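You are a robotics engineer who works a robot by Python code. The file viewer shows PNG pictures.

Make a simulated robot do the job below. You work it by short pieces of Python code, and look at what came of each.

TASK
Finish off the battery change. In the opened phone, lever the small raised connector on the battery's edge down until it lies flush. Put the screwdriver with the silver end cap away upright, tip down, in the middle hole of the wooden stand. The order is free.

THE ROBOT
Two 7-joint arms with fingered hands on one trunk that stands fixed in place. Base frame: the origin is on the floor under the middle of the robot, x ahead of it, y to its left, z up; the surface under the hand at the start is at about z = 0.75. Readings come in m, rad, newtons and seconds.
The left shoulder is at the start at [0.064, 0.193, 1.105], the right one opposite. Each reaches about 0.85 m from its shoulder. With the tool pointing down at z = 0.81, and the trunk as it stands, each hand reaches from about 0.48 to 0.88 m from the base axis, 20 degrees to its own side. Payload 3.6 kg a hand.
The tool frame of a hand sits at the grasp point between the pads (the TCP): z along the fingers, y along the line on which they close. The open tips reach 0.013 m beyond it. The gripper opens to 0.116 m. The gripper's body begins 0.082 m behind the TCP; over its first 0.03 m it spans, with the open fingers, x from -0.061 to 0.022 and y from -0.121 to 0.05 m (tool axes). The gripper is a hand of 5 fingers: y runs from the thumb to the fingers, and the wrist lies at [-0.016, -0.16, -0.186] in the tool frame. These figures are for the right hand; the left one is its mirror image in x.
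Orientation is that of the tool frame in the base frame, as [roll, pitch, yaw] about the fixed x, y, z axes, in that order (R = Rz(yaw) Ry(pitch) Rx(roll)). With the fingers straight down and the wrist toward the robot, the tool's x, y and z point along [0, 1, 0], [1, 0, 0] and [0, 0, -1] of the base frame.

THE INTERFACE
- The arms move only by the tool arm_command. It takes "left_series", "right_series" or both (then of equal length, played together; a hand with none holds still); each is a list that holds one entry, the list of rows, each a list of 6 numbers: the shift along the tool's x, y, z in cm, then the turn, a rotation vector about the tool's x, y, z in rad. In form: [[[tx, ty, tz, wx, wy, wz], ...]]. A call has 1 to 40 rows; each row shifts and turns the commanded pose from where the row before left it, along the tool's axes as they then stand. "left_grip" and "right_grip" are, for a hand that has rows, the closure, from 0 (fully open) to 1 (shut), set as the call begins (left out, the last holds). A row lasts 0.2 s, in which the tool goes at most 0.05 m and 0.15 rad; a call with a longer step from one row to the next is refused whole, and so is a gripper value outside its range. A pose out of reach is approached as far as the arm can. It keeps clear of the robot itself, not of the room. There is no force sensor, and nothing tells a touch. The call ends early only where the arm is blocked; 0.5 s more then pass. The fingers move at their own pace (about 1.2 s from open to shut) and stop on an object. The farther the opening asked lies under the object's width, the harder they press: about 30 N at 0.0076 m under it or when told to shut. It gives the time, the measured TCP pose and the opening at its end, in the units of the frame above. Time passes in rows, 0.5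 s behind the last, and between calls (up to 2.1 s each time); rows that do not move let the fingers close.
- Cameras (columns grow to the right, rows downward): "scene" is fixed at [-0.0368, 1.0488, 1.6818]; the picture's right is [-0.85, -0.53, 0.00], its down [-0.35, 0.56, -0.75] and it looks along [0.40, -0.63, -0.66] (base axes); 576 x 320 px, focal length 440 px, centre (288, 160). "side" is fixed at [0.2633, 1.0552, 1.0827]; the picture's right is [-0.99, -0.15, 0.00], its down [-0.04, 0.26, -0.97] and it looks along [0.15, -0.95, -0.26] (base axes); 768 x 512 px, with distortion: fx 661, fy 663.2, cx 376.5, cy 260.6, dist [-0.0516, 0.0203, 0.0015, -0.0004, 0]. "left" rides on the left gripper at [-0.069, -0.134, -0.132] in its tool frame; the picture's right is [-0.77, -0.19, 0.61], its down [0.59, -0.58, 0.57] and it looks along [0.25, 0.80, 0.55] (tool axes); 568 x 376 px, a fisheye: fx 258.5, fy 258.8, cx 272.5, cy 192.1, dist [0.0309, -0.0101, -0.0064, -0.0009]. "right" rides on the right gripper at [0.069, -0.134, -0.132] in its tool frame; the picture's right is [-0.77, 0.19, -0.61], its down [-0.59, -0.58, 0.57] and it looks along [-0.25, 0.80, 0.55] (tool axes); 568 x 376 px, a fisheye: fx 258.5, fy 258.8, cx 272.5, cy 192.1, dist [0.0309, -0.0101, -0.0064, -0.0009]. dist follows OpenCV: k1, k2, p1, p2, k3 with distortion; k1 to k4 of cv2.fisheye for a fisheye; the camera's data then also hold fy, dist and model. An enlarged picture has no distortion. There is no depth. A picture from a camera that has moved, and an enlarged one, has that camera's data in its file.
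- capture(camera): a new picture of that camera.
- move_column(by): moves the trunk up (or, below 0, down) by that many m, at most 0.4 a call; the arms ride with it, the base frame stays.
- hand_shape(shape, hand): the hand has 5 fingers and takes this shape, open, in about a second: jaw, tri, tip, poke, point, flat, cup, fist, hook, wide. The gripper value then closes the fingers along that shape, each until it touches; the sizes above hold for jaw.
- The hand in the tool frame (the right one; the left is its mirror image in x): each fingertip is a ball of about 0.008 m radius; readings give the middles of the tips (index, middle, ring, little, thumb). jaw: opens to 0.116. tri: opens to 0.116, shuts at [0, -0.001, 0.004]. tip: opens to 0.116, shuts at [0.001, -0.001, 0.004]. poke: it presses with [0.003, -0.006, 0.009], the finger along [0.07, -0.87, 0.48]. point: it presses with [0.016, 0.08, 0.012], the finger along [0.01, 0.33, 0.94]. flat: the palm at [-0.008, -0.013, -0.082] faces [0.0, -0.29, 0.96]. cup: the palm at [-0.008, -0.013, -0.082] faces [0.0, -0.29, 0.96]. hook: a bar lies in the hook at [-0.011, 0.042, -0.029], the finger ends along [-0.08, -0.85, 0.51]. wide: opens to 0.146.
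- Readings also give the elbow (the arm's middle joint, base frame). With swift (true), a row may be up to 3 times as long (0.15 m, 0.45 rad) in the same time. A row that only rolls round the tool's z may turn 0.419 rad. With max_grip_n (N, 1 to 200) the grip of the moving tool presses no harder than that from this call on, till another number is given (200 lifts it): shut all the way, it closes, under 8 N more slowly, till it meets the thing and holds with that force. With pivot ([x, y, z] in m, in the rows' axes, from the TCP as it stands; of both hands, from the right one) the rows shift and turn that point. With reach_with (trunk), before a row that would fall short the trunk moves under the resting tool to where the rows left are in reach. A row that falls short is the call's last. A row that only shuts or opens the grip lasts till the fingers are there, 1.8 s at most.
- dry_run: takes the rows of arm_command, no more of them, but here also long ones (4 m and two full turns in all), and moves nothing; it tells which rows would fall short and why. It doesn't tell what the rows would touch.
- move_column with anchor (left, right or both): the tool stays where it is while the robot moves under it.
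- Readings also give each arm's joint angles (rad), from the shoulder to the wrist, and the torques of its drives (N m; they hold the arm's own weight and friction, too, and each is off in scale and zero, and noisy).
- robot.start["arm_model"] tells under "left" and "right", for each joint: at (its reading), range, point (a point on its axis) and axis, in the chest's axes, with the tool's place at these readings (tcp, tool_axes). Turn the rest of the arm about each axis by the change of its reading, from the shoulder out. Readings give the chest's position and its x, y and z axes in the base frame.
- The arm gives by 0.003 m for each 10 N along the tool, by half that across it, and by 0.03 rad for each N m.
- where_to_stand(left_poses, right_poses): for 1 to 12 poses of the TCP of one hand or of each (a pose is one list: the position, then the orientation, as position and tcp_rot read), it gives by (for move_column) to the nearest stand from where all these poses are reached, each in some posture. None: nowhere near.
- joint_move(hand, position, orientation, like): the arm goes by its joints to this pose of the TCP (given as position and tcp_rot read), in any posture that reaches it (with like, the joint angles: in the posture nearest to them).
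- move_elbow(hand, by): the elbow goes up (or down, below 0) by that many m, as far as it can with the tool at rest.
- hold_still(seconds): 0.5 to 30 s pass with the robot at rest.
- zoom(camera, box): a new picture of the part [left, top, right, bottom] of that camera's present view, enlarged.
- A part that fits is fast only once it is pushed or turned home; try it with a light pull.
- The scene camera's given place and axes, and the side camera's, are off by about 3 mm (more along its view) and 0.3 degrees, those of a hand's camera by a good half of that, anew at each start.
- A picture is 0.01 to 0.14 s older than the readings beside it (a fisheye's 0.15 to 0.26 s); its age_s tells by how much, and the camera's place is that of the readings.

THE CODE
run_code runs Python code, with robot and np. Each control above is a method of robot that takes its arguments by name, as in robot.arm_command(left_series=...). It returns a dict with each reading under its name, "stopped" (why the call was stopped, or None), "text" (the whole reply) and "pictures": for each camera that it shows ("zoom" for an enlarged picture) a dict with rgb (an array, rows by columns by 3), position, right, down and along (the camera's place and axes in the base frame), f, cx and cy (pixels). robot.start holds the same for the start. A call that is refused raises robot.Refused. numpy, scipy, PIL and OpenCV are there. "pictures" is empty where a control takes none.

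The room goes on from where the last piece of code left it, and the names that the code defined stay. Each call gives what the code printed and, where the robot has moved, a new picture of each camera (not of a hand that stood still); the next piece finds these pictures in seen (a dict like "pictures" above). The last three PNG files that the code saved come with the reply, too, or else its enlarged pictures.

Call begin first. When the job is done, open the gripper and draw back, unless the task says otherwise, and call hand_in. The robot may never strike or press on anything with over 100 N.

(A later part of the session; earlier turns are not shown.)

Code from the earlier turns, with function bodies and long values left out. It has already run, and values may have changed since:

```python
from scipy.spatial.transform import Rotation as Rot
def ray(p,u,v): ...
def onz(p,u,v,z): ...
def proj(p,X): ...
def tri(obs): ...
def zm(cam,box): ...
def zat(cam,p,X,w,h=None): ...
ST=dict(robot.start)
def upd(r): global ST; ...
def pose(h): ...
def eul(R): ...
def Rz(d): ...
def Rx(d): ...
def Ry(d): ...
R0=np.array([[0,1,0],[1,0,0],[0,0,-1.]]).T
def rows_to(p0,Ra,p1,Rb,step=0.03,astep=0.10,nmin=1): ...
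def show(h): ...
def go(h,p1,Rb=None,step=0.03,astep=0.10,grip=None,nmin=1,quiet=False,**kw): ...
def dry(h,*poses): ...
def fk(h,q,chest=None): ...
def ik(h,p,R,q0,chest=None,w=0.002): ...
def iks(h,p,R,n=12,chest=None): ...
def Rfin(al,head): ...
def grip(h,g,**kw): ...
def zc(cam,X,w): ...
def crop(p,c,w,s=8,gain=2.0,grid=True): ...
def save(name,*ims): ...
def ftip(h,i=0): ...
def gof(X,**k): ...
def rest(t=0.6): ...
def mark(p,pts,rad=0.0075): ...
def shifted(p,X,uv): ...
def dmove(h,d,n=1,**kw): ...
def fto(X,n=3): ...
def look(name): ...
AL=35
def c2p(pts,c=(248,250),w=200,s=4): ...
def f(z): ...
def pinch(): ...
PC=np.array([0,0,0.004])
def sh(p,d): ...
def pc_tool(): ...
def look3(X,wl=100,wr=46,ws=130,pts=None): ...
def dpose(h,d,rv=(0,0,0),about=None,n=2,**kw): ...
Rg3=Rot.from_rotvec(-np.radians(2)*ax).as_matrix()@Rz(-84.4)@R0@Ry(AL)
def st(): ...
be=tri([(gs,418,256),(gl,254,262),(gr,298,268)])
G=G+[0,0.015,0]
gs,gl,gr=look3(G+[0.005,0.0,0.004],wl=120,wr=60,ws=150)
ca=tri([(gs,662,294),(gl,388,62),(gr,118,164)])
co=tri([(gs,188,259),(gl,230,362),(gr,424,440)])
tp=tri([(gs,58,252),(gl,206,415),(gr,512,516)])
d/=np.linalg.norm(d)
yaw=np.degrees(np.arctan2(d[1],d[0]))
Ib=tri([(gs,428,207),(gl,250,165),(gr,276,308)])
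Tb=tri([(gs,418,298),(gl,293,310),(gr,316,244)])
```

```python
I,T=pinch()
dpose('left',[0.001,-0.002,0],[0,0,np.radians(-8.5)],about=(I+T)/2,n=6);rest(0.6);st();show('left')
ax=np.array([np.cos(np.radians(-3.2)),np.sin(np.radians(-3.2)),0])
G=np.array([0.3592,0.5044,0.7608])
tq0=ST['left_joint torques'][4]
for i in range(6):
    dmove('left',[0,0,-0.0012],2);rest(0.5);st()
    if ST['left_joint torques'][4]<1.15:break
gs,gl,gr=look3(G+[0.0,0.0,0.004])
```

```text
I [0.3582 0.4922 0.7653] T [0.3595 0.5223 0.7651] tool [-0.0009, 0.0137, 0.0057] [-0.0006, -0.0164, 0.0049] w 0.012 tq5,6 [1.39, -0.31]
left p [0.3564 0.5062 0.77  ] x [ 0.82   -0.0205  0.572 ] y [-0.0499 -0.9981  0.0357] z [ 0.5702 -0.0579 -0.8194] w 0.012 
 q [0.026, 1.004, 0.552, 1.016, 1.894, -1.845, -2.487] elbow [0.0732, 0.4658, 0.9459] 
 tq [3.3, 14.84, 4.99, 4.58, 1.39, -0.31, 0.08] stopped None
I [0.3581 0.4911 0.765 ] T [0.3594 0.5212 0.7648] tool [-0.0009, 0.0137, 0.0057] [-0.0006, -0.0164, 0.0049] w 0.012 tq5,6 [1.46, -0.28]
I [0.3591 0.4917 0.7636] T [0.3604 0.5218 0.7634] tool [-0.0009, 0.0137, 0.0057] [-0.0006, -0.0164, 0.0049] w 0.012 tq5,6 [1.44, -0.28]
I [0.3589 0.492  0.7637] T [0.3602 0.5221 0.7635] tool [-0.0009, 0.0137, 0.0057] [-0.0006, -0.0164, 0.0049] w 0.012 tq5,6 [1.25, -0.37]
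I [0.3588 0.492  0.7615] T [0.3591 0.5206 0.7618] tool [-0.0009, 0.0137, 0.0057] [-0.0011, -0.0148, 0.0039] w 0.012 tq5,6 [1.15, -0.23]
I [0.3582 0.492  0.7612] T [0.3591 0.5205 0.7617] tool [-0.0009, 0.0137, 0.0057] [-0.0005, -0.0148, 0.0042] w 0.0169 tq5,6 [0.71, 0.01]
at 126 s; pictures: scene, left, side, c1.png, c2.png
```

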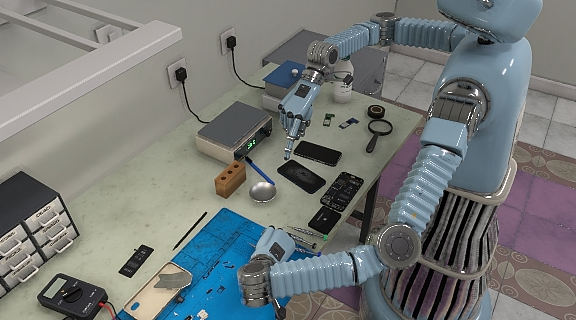

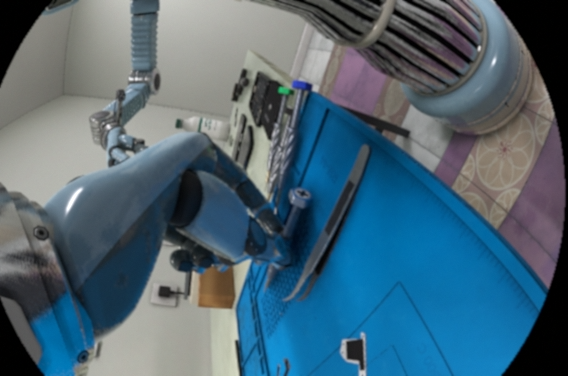

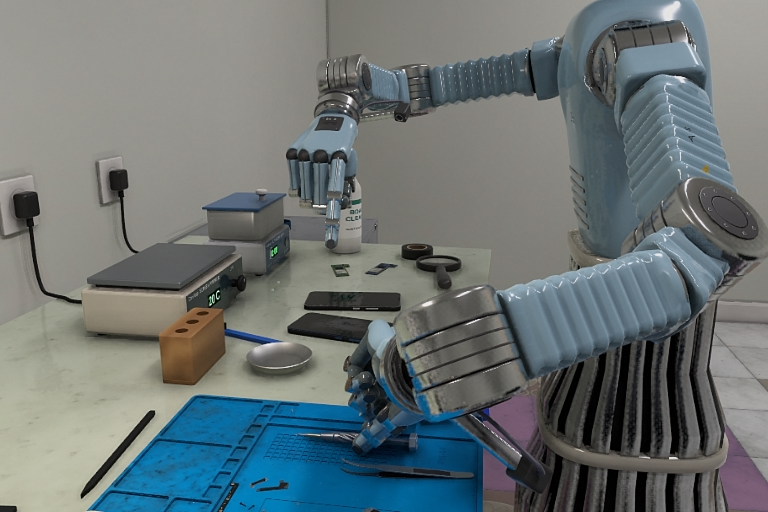

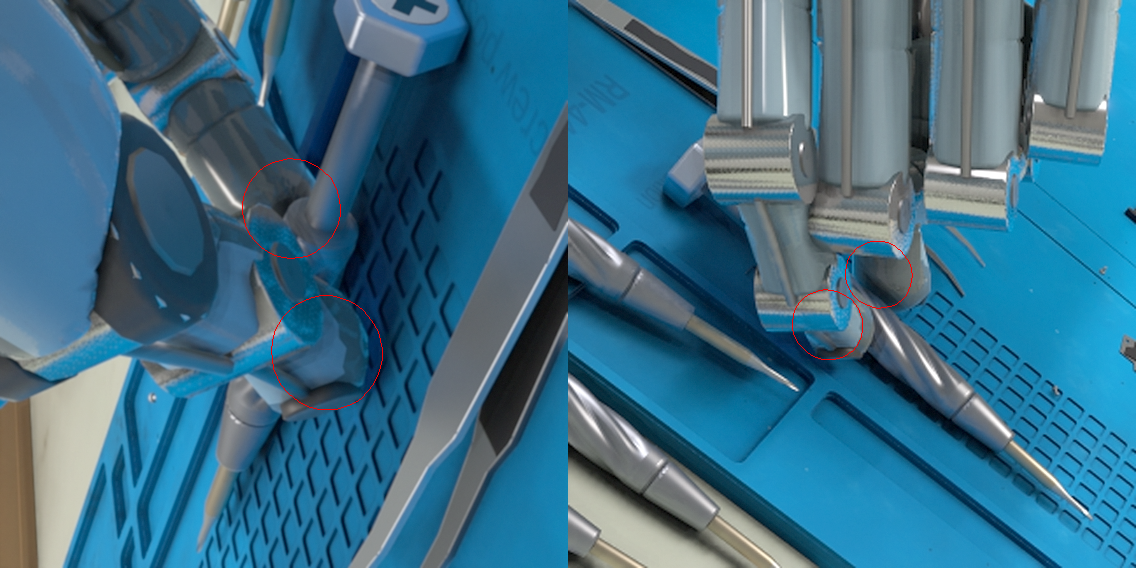

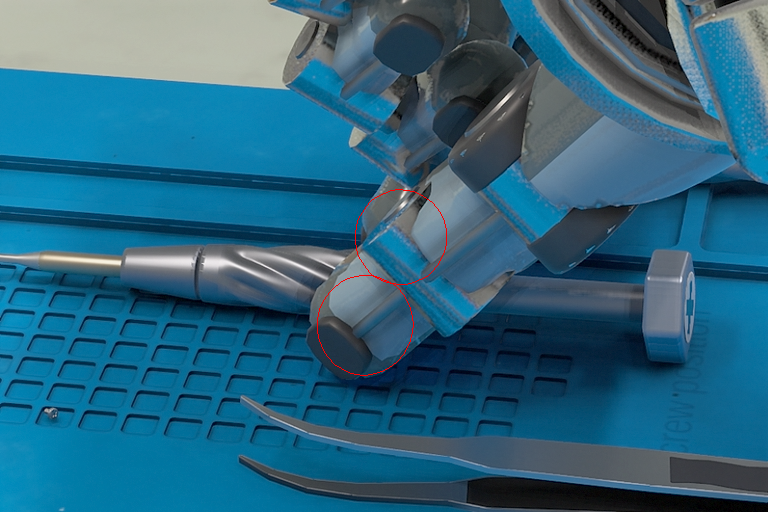

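```python
dmove('left',[0,-0.0005,0.0004],1)
r=grip('left',1.0,max_grip_n=10);st()
rest(0.8);st()
dmove('left',[0,0,0.002],3);st()
dmove('left',[0,0,0.004],3);st()
for i in range(3): rest(0.7);st()
gs,gl,gr=look3(G+[0.01,0,0.004],wl=120,wr=60,ws=150)
```

```text
I [0.3585 0.4928 0.7625] T [0.3595 0.5174 0.7624] tool [-0.0011, 0.0105, 0.005] [-0.0009, -0.0142, 0.0043] w 0.0128 tq5,6 [0.6, -0.1]
I [0.3569 0.496  0.7617] T [0.3598 0.5167 0.763 ] tool [-0.0028, 0.0087, 0.004] [-0.0001, -0.012, 0.0035] w 0.0062 tq5,6 [0.89, -0.14]
I [0.3587 0.4964 0.7626] T [0.3595 0.5185 0.7635] tool [-0.0013, 0.0086, 0.0054] [-0.0006, -0.0134, 0.0039] w 0.0061 tq5,6 [1.51, -0.27]
I [0.3585 0.4969 0.767 ] T [0.3593 0.519  0.7677] tool [-0.0013, 0.0086, 0.0054] [-0.0006, -0.0134, 0.0039] w 0.006 tq5,6 [1.46, -0.31]
I [0.3581 0.4969 0.7672] T [0.3589 0.519  0.768 ] tool [-0.0013, 0.0086, 0.0054] [-0.0006, -0.0134, 0.0039] w 0.006 tq5,6 [1.51, -0.42]
I [0.358  0.4969 0.7673] T [0.3588 0.519  0.7681] tool [-0.0013, 0.0086, 0.0054] [-0.0006, -0.0134, 0.0039] w 0.006 tq5,6 [1.47, -0.28]
I [0.3581 0.4969 0.7673] T [0.3589 0.519  0.7681] tool [-0.0013, 0.0086, 0.0054] [-0.0006, -0.0134, 0.0039] w 0.006 tq5,6 [1.44, -0.27]
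at 133 s; pictures: scene, left, side, c1.png, c2.png
```

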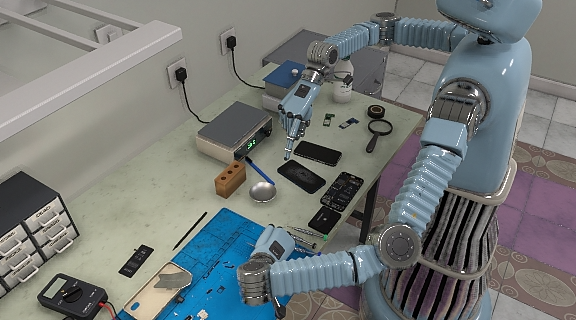

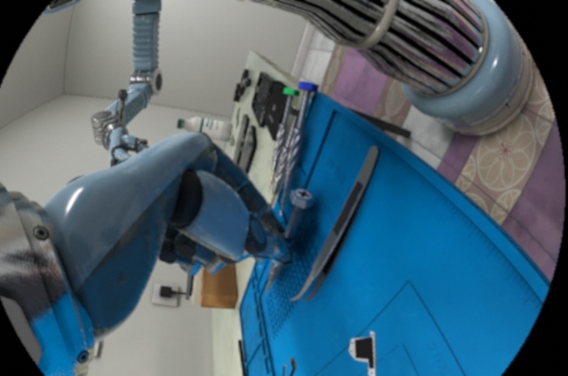

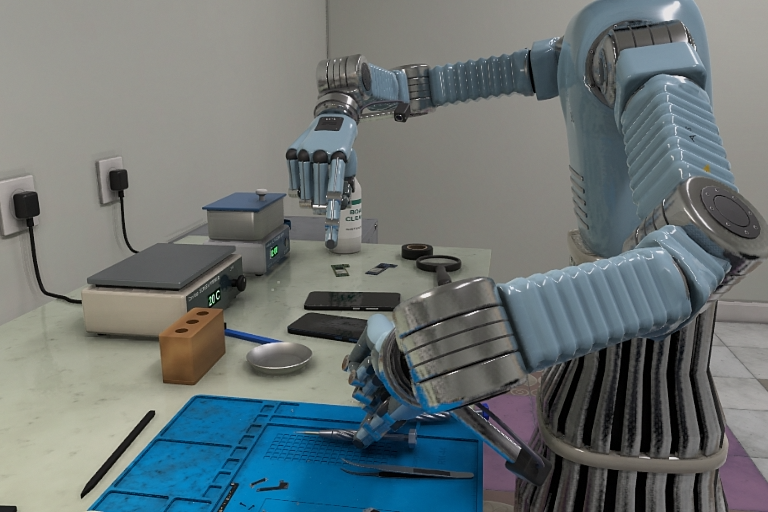

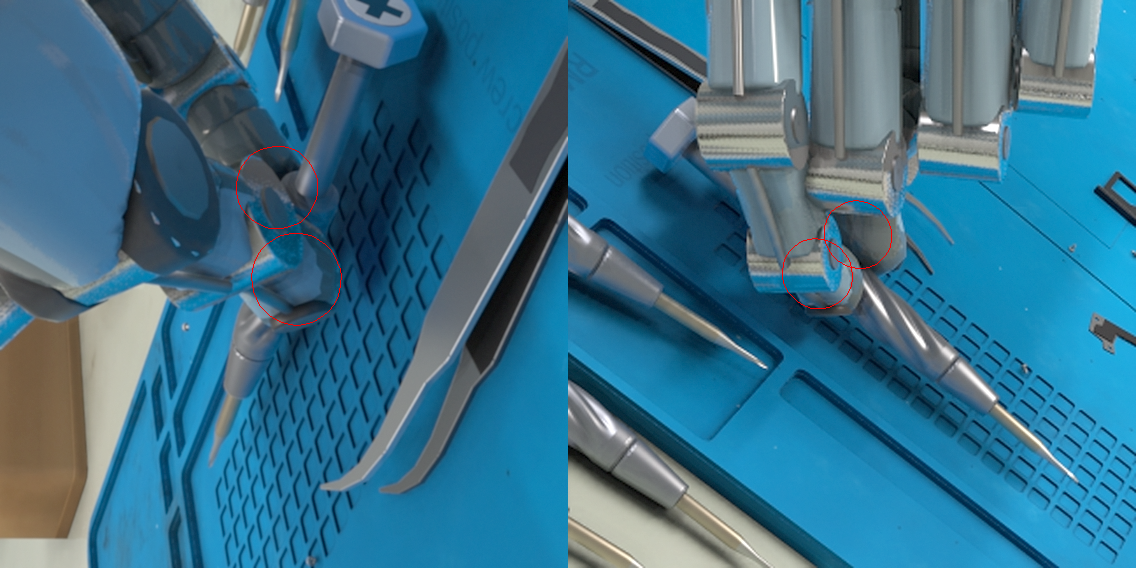

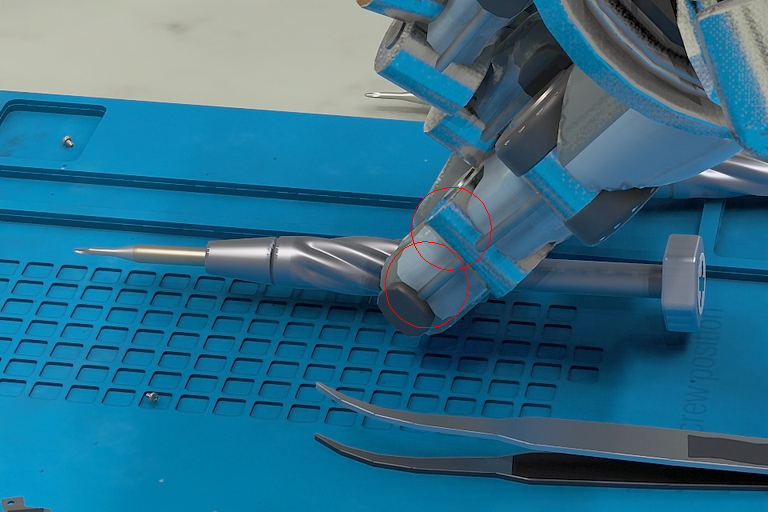

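```python
bx=[285,400,435,475]
sA=zm('side',bx);st()
rest(20);st()
sB=zm('side',bx)
save('c1.png',np.vstack([sA['rgb'][100:360],sB['rgb'][100:360]]))
```

```text
I [0.3581 0.4969 0.7673] T [0.3589 0.519  0.7681] tool [-0.0013, 0.0086, 0.0054] [-0.0006, -0.0134, 0.0039] w 0.006 tq5,6 [1.44, -0.27]
I [0.3577 0.4998 0.767 ] T [0.3583 0.5153 0.7677] tool [-0.0018, 0.0045, 0.0049] [-0.0012, -0.011, 0.0038] w 0.0 tq5,6 [0.8, -0.17]
at 153 s; pictures: scene, left, side, c1.png
```

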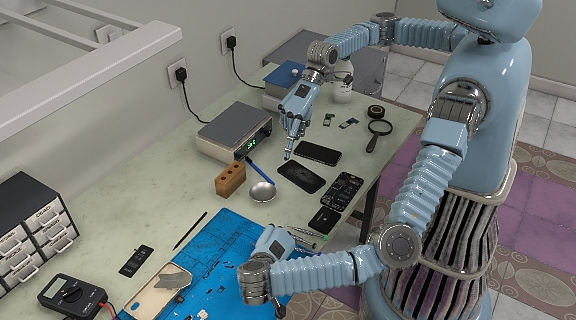

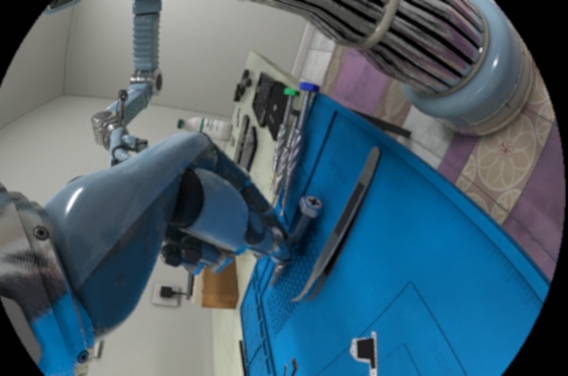

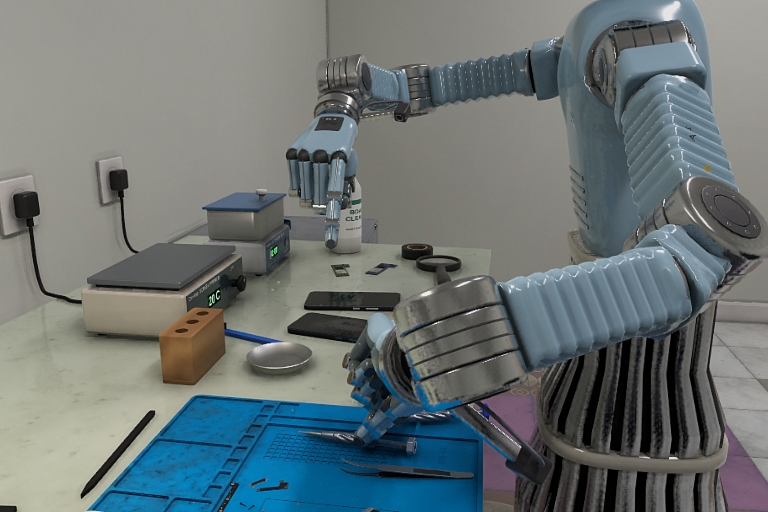

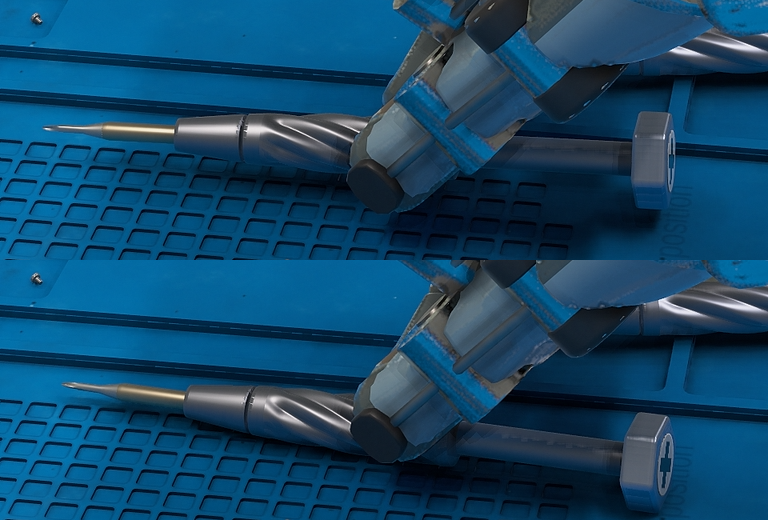

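```python
r=grip('left',0.85);rest(0.8);st()
dmove('left',[0,0,0.012],3);dmove('left',[-0.0,0.0,0.03],3);rest(0.8)
Gm=np.array([0.37,0.506,0.76])
gl=zc('left',Gm,110);gr=zc('right',Gm,70);gs=zm('side',bx)
save('c1.png',mark(gl,[]),mark(gr,[]));save('c2.png',mark(gs,[]))
```

```text
I [0.3585 0.488  0.7692] T [0.3594 0.5222 0.7682] tool [0.0007, 0.0165, 0.0052] [0.0002, -0.0177, 0.0045] w 0.0154 tq5,6 [1.4, -0.24]
at 158 s; pictures: scene, left, side, c1.png, c2.png
```

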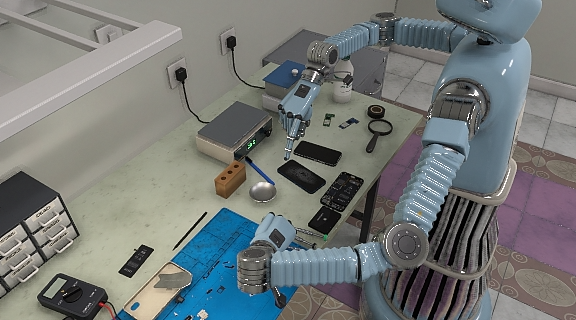

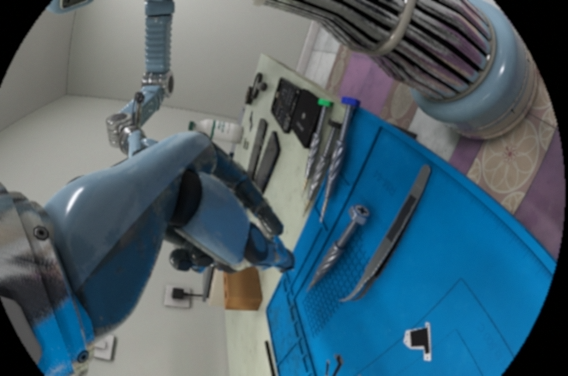

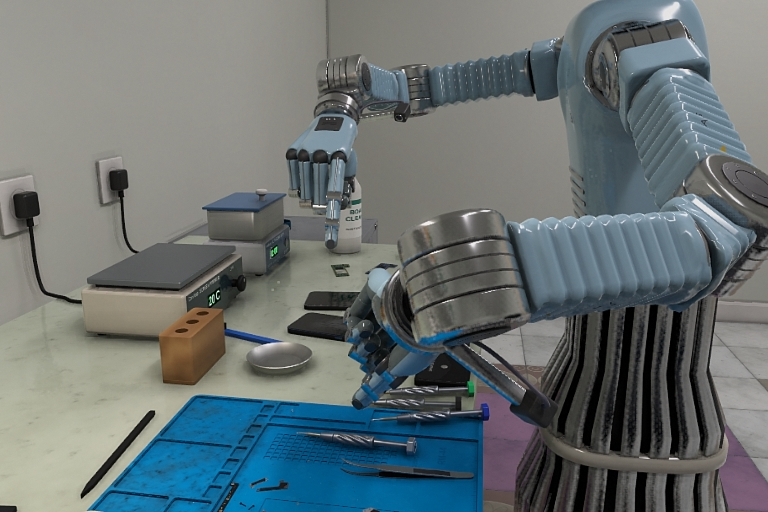

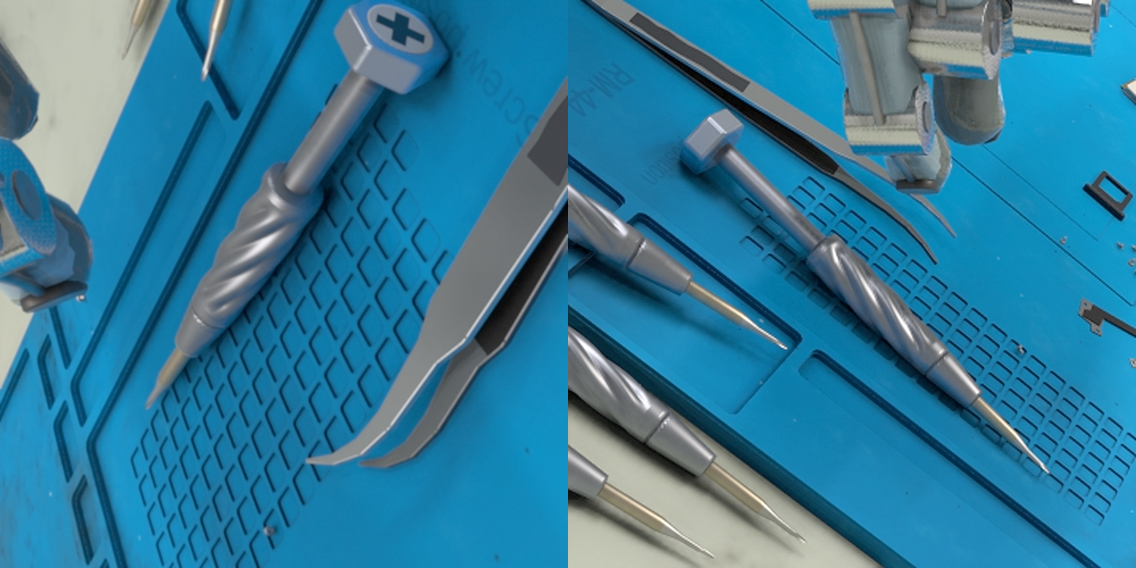

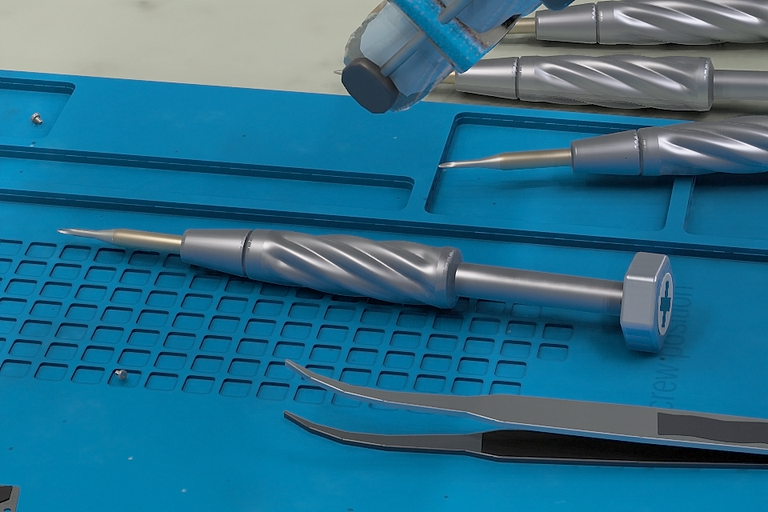

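```python
ca=tri([(gs,647,302),(gl,391,47),(gr,143,141)]);be=tri([(gs,457,278),(gl,297,187),(gr,258,251)]);co=tri([(gs,183,246),(gl,185,350),(gr,406,400)]);tp=tri([(gs,58,231),(gl,147,407),(gr,480,472)])
print(ca,be,co,tp,sep='\n')
d=(co[0]-ca[0]);d/=np.linalg.norm(d);yaw=np.degrees(np.arctan2(d[1],d[0]));print(d,yaw,np.linalg.norm(tp[0]-be[0]),np.linalg.norm(tp[0]-ca[0]))
G=be[0]+d*0.009
def Rgrasp(yaw,roll=2):
    a=np.array([np.cos(np.radians(yaw)),np.sin(np.radians(yaw)),0])
    return Rot.from_rotvec(-np.radians(roll)*a).as_matrix()@Rz(-90+yaw)@R0@Ry(AL)
for y_ in(yaw,-6):
    R=Rgrasp(y_);q,e=ik('left',G-R@PC,R,np.array(ST['left_joint angles']));print(q,e)
    dry('left',(G+[0,0,0.02]-R@PC,R),(G-R@PC,R))
```

```text
(array([0.3153, 0.514 , 0.7618]), [0.0016, 0.0008, 0.0019])
(array([0.3515, 0.5086, 0.7603]), [0.0023, 0.001, 0.0031])
(array([0.4039, 0.501 , 0.7584]), [0.0016, 0.0009, 0.0011])
(array([0.429 , 0.4968, 0.7571]), [0.0015, 0.0009, 0.0017])
[ 0.9885 -0.1461 -0.0378] -8.409324476110536 0.0784075412681561 0.11506662771538519
[ 0.1211  1.0655  0.4099  0.8606  1.9123 -1.8993 -2.6279] 3.52453946192679e-05
every row is in reach
left fingertips at the last pose, as now bent (base frame): [[0.36, 0.492, 0.759], [0.347, 0.533, 0.802], [0.355, 0.538, 0.819], [0.36, 0.54, 0.832], [0.365, 0.527, 0.759]]
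[ 0.0788  1.0528  0.44    0.9115  1.9291 -1.8603 -2.5846] 2.5352494918363904e-05
every row is in reach
left fingertips at the last pose, as now bent (base frame): [[0.361, 0.492, 0.759], [0.346, 0.532, 0.802], [0.354, 0.538, 0.819], [0.359, 0.54, 0.832], [0.364, 0.527, 0.759]]
at 158 s; pictures: scene, side
```

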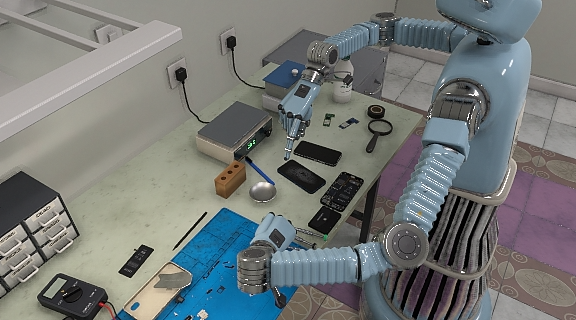

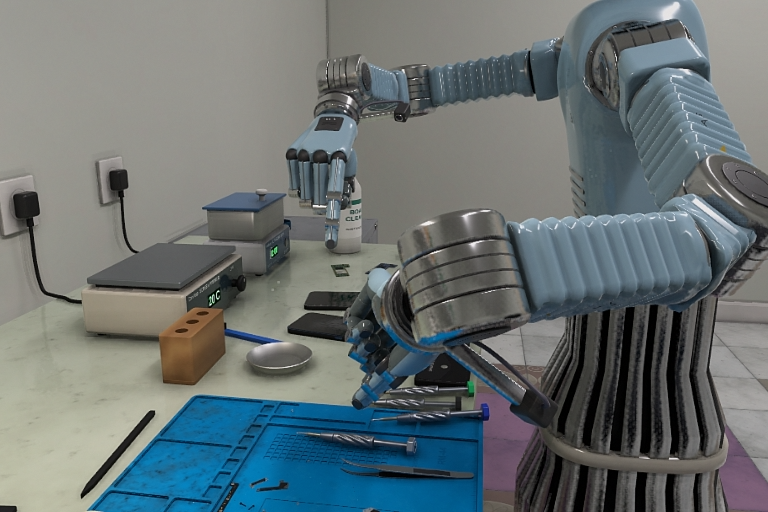

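```python
Rg4=Rgrasp(-7.5)
go('left',G+[0,0,0.020]-Rg4@pc_tool(),Rg4,step=0.01,astep=0.04,quiet=True);rest(0.5);st()
go('left',G+[0,0,0.007]-Rg4@pc_tool(),Rg4,step=0.004,quiet=True);rest(0.5);st()
r=grip('left',0.89);rest(0.6);st();show('left')
I,T=pinch();m=(I+T)/2
dmove('left',[G[0]-m[0],G[1]-m[1],-0.002],2);rest(0.5);st()
for i in range(6):
    dmove('left',[0,0,-0.0011],2);rest(0.5);st()
    if ST['left_joint torques'][4]<1.15:break
gs,gl,gr=look3(G+[0.0,0.0,0.004])
```

```text
I [0.3603 0.492  0.78  ] T [0.3641 0.526  0.7793] tool [0.0007, 0.0165, 0.0052] [0.0002, -0.0177, 0.0045] w 0.0154 tq5,6 [1.37, -0.29]
I [0.3585 0.4901 0.7667] T [0.3621 0.5242 0.7657] tool [0.0007, 0.0165, 0.0052] [0.0002, -0.0177, 0.0045] w 0.0154 tq5,6 [1.33, -0.4]
I [0.3574 0.4908 0.7675] T [0.3612 0.5236 0.7656] tool [0.0002, 0.016, 0.0039] [-0.0006, -0.017, 0.0042] w 0.0134 tq5,6 [1.39, -0.38]
left p [0.3571 0.5071 0.77  ] x [ 0.8148 -0.0834  0.5737] y [-0.1277 -0.9911  0.0373] z [ 0.5655 -0.1037 -0.8182] w 0.0134 
 q [0.08, 1.065, 0.445, 0.922, 1.936, -1.883, -2.578] elbow [0.0887, 0.4699, 0.9605] 
 tq [3.4, 14.94, 4.41, 4.03, 1.39, -0.38, 0.08] stopped None
I [0.3585 0.4911 0.7668] T [0.3623 0.5239 0.7649] tool [0.0002, 0.016, 0.0039] [-0.0006, -0.017, 0.0042] w 0.0134 tq5,6 [1.4, -0.35]
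I [0.3604 0.491  0.7654] T [0.3642 0.5238 0.7635] tool [0.0002, 0.016, 0.0039] [-0.0006, -0.017, 0.0042] w 0.0134 tq5,6 [1.3, -0.37]
I [0.3599 0.4909 0.7634] T [0.3633 0.522  0.7632] tool [0.0002, 0.016, 0.0039] [0.0003, -0.0152, 0.0029] w 0.0137 tq5,6 [1.13, -0.53]
at 166 s; pictures: scene, left, side, c1.png, c2.png
```

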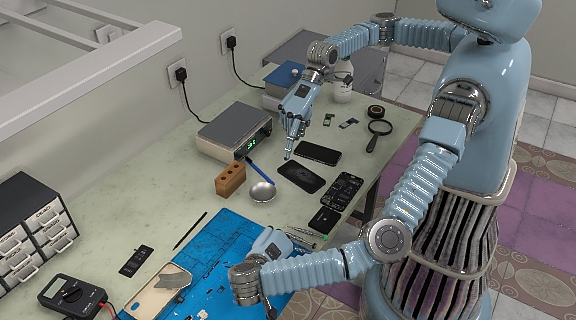

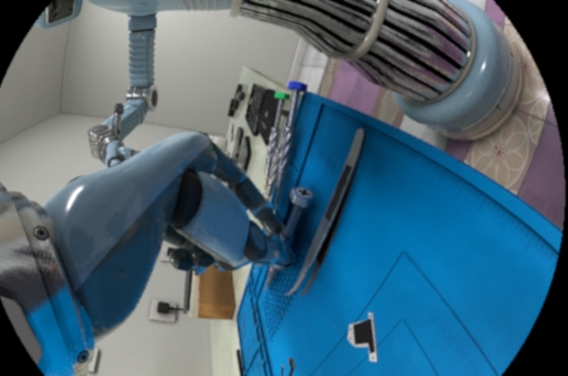

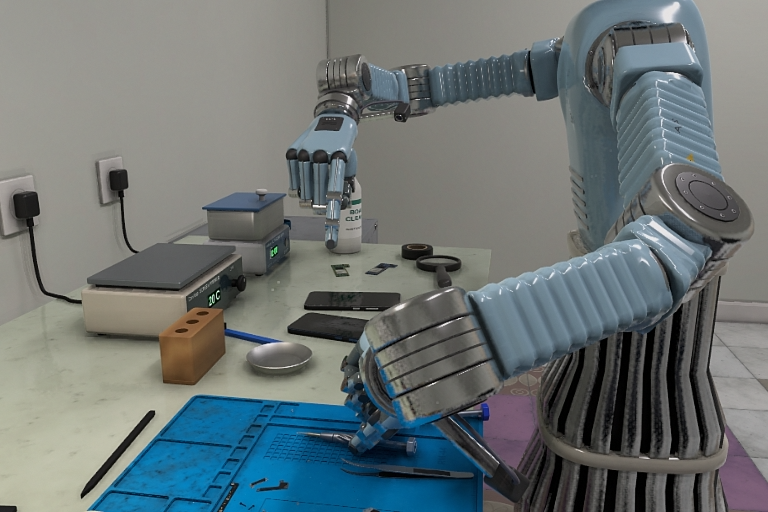

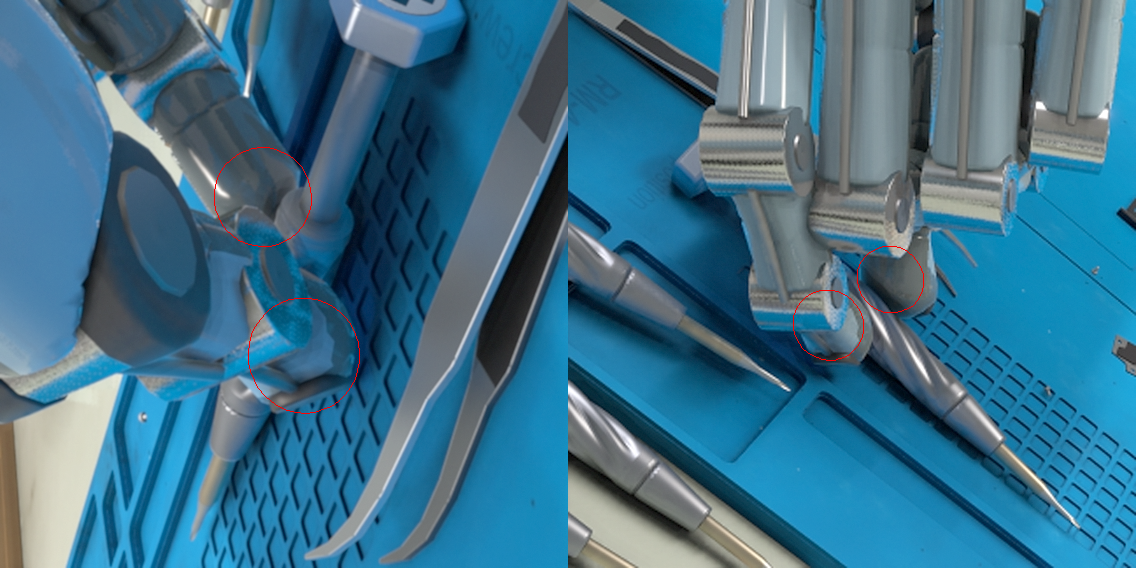

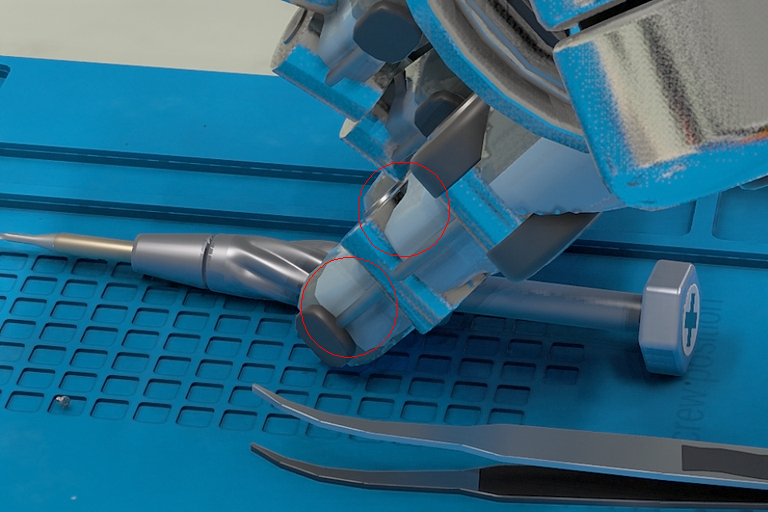

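```python
r=grip('left',1.0,max_grip_n=3);st()
for i in range(3): rest(0.6);st()
dmove('left',[0,0,-0.0025],3);st();rest(1.5);st()
dmove('left',[0,0,0.003],3);st()
dmove('left',[0,0,0.005],3);st()
ims=[]
for t in (0.5,3,5,8,8):
    rest(t);print(ST['clock'],end=' ');st();ims.append(zm('side',bx)['rgb'][190:350])
save('c1.png',np.vstack(ims))
```

```text
I [0.3588 0.4978 0.7625] T [0.3612 0.5213 0.7634] tool [-0.0014, 0.0097, 0.0056] [-0.0009, -0.0138, 0.0039] w 0.0027 tq5,6 [0.97, -0.58]
I [0.3588 0.4977 0.7626] T [0.3612 0.5212 0.7634] tool [-0.0014, 0.0097, 0.0056] [-0.0009, -0.0138, 0.0039] w 0.0027 tq5,6 [1.03, -0.58]
I [0.3588 0.4977 0.7626] T [0.3612 0.5212 0.7634] tool [-0.0014, 0.0097, 0.0056] [-0.0009, -0.0138, 0.0039] w 0.0027 tq5,6 [1.04, -0.56]
I [0.3588 0.4977 0.7626] T [0.3612 0.5212 0.7634] tool [-0.0014, 0.0097, 0.0056] [-0.0009, -0.0138, 0.0039] w 0.0027 tq5,6 [0.96, -0.66]
I [0.3589 0.498  0.7627] T [0.361  0.5196 0.7619] tool [-0.0011, 0.01, 0.0053] [-0.0016, -0.0117, 0.005] w 0.0028 tq5,6 [0.37, -0.22]
I [0.3589 0.498  0.7627] T [0.361  0.5196 0.7619] tool [-0.0011, 0.01, 0.0053] [-0.0016, -0.0117, 0.005] w 0.0028 tq5,6 [0.42, -0.19]
I [0.3586 0.4973 0.763 ] T [0.3607 0.5189 0.7622] tool [-0.0011, 0.01, 0.0053] [-0.0016, -0.0117, 0.005] w 0.0028 tq5,6 [0.88, -0.73]
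I [0.3601 0.4961 0.7691] T [0.3627 0.5151 0.7678] tool [-0.0005, 0.0088, 0.0043] [-0.0007, -0.0104, 0.0049] w 0.0016 tq5,6 [1.39, -0.44]
174.0 I [0.3601 0.4962 0.769 ] T [0.3627 0.5152 0.7677] tool [-0.0005, 0.0088, 0.0043] [-0.0007, -0.0104, 0.0049] w 0.0023 tq5,6 [1.32, -0.44]
177.0 I [0.3601 0.4962 0.769 ] T [0.3627 0.5152 0.7677] tool [-0.0005, 0.0088, 0.0043] [-0.0007, -0.0104, 0.0049] w 0.0021 tq5,6 [1.24, -0.44]
182.0 I [0.3601 0.4962 0.769 ] T [0.3627 0.5152 0.7677] tool [-0.0005, 0.0088, 0.0043] [-0.0007, -0.0104, 0.0049] w 0.0021 tq5,6 [1.32, -0.42]
190.0 I [0.3601 0.4962 0.769 ] T [0.3627 0.5152 0.7677] tool [-0.0005, 0.0088, 0.0043] [-0.0007, -0.0104, 0.0049] w 0.0021 tq5,6 [1.25, -0.4]
198.0 I [0.3601 0.4962 0.769 ] T [0.3627 0.5152 0.7677] tool [-0.0005, 0.0088, 0.0043] [-0.0007, -0.0104, 0.0049] w 0.0021 tq5,6 [1.31, -0.45]
at 198 s; pictures: scene, left, side, c1.png
```

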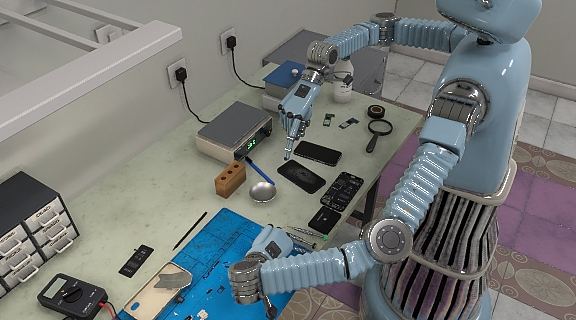

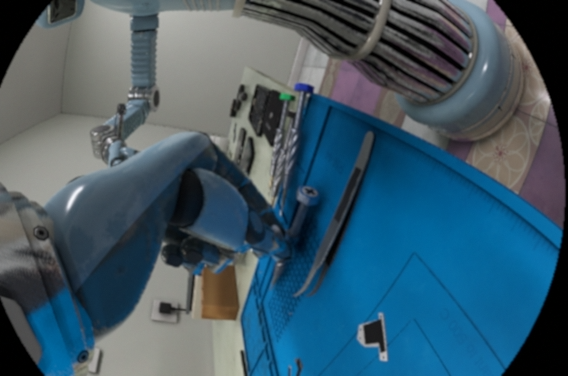

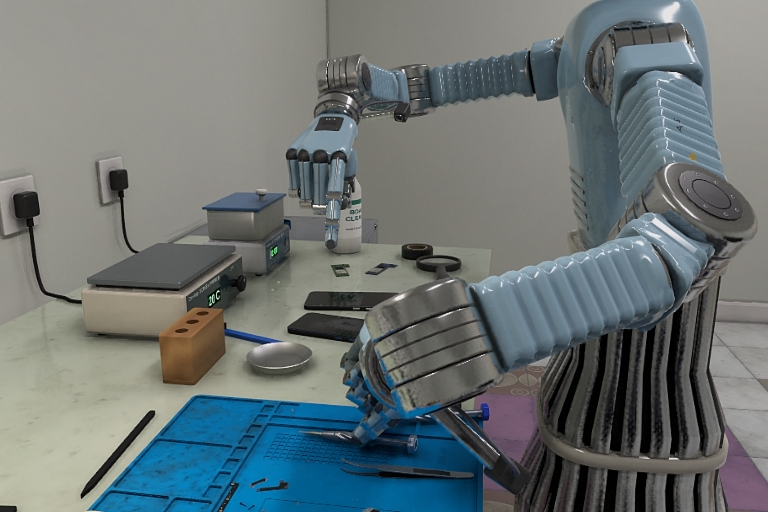

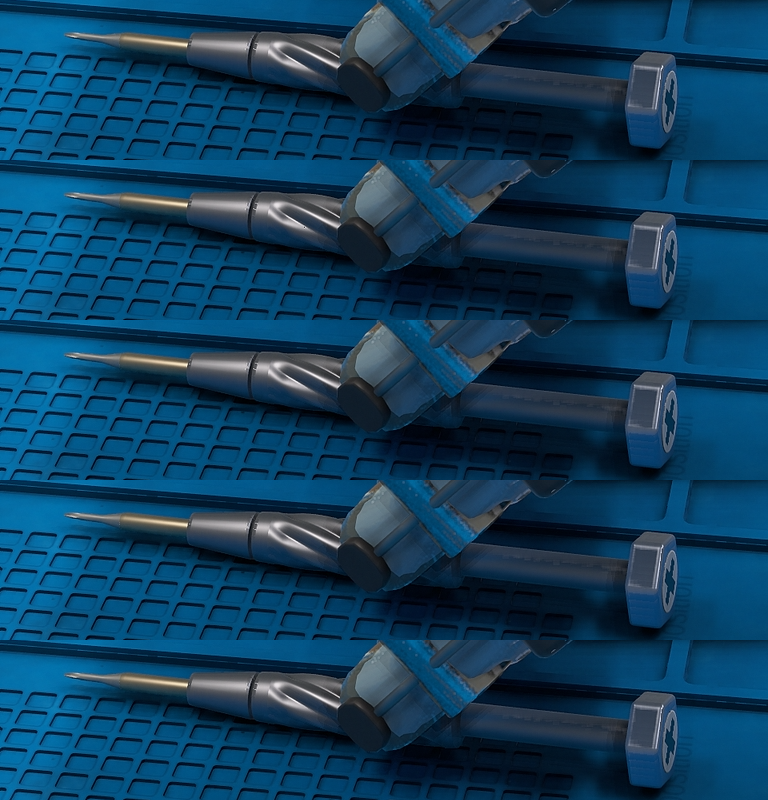

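```python
r=grip('left',0.86);rest(0.8)
dmove('left',[0,0,0.012],3);dmove('left',[-0.02,0.0,0.03],3);rest(0.8)
gl=zc('left',Gm,110);gr=zc('right',Gm,70);gs=zm('side',bx)
save('c1.png',mark(gl,[]),mark(gr,[]));save('c2.png',mark(gs,[]))
```

```text
at 203 s; pictures: scene, left, side, c1.png, c2.png
```

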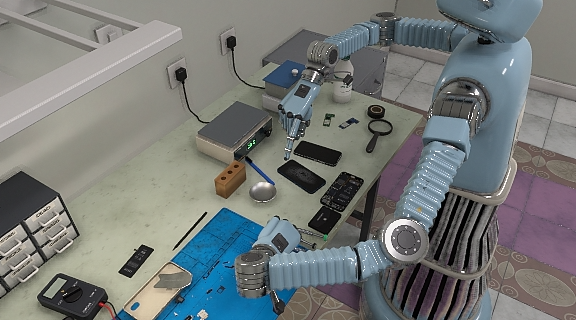

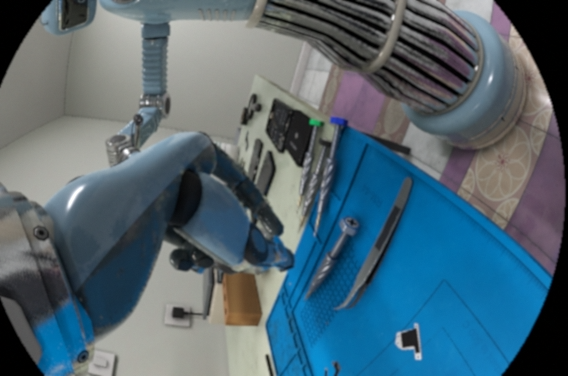

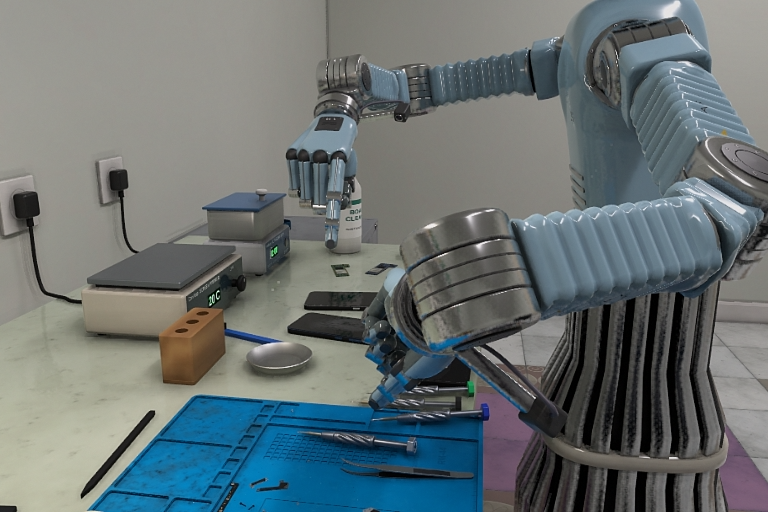

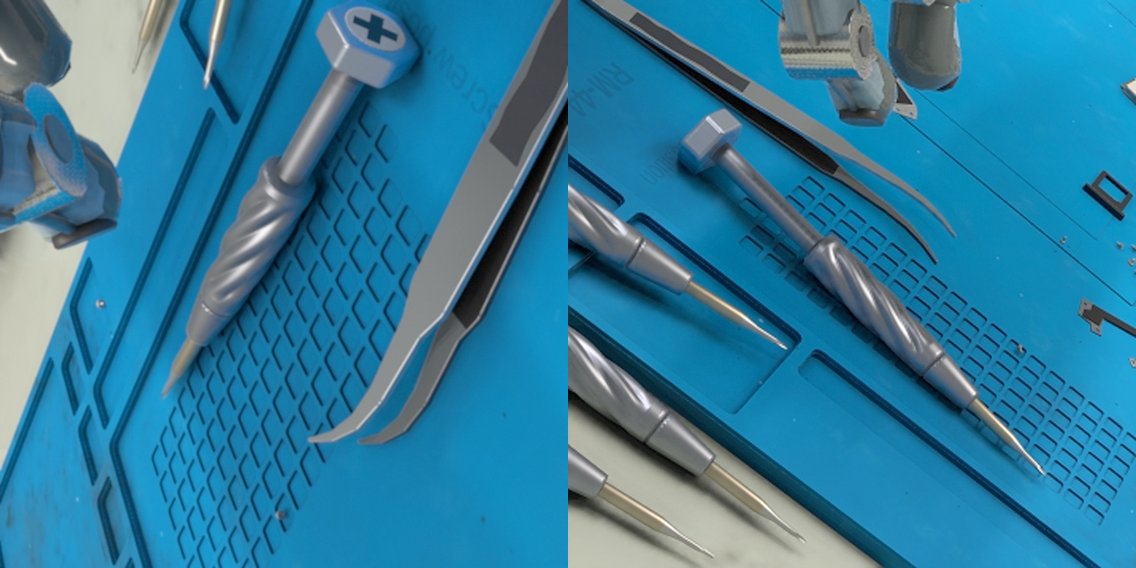

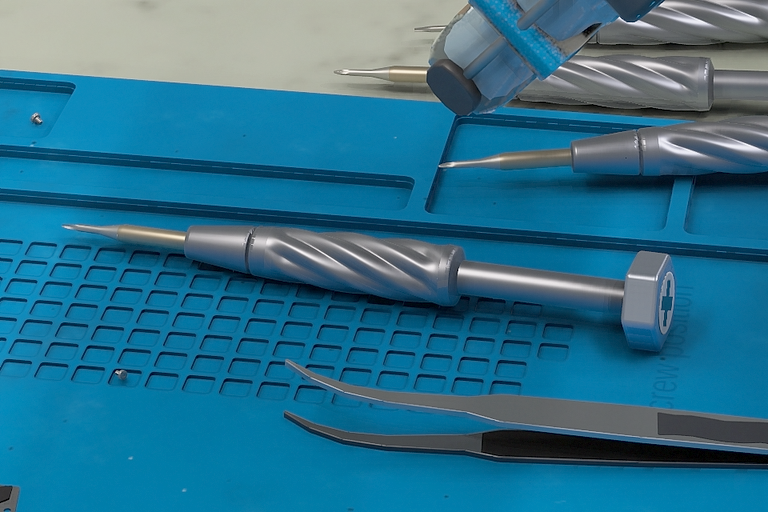

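```python
ca=tri([(gs,648,301),(gl,367,47),(gr,142,141)]);be=tri([(gs,459,276),(gl,292,177),(gr,256,251)]);co=tri([(gs,186,242),(gl,195,337),(gr,402,401)])
d=(co[0]-ca[0]);d/=np.linalg.norm(d);yaw=np.degrees(np.arctan2(d[1],d[0]));print(ca,be,d,yaw)
G=ca[0]+d*0.018;print(G)
Rg4=Rgrasp(-8.5)
go('left',G+[0,0,0.020]-Rg4@pc_tool(),Rg4,step=0.01,astep=0.04,quiet=True);rest(0.5);st()
go('left',G+[0,0,0.007]-Rg4@pc_tool(),Rg4,step=0.004,quiet=True);rest(0.5);st()
r=grip('left',0.905,max_grip_n=15);rest(0.6);st();show('left')
I,T=pinch();m=(I+T)/2
dmove('left',[G[0]-m[0],G[1]-m[1],-0.002],2);rest(0.5);st()
for i in range(6):
    dmove('left',[0,0,-0.0011],2);rest(0.5);st()
    if ST['left_joint torques'][4]<1.15:break
gs,gl,gr=look3(G+[0.005,0.0,0.004])
```

```text
(array([0.3152, 0.5134, 0.7619]), [0.0018, 0.001, 0.0019]) (array([0.3512, 0.5075, 0.7604]), [0.0023, 0.0013, 0.0032]) [ 0.9864 -0.1601 -0.0371] -9.218062751094376
[0.333  0.5106 0.7612]
I [0.3308 0.4936 0.7805] T [0.3349 0.5268 0.7807] tool [-0.0001, 0.0163, 0.0046] [0.0, -0.0171, 0.0029] w 0.0155 tq5,6 [1.41, -0.43]
I [0.3294 0.4925 0.7674] T [0.3335 0.5257 0.7678] tool [-0.0001, 0.0163, 0.0046] [0.0, -0.0171, 0.0029] w 0.0155 tq5,6 [1.32, -0.44]
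I [0.3299 0.4957 0.7659] T [0.3337 0.525  0.7664] tool [-0.0009, 0.013, 0.0059] [-0.0006, -0.0165, 0.0043] w 0.0111 tq5,6 [1.36, -0.46]
left p [0.3293 0.5091 0.7708] x [ 0.8141 -0.1048  0.5712] y [-0.1494 -0.9883  0.0317] z [ 0.5612 -0.1111 -0.8202] w 0.0111 
 q [-0.016, 1.087, 0.435, 0.958, 2.0, -1.876, -2.623] elbow [0.0698, 0.4763, 0.9681] 
 tq [3.14, 15.03, 5.06, 3.6, 1.36, -0.46, 0.07] stopped None
I [0.3327 0.4968 0.765 ] T [0.3365 0.5261 0.7655] tool [-0.0009, 0.013, 0.0059] [-0.0006, -0.0165, 0.0043] w 0.0111 tq5,6 [1.34, -0.44]
I [0.3326 0.4953 0.7634] T [0.3364 0.5246 0.7639] tool [-0.0009, 0.013, 0.0059] [-0.0006, -0.0165, 0.0043] w 0.0111 tq5,6 [1.31, -0.45]
I [0.3341 0.4952 0.7621] T [0.3379 0.5229 0.7631] tool [-0.0009, 0.013, 0.0059] [-0.0003, -0.0149, 0.0042] w 0.0108 tq5,6 [1.14, -0.45]
at 211 s; pictures: scene, left, side, c1.png, c2.png
```

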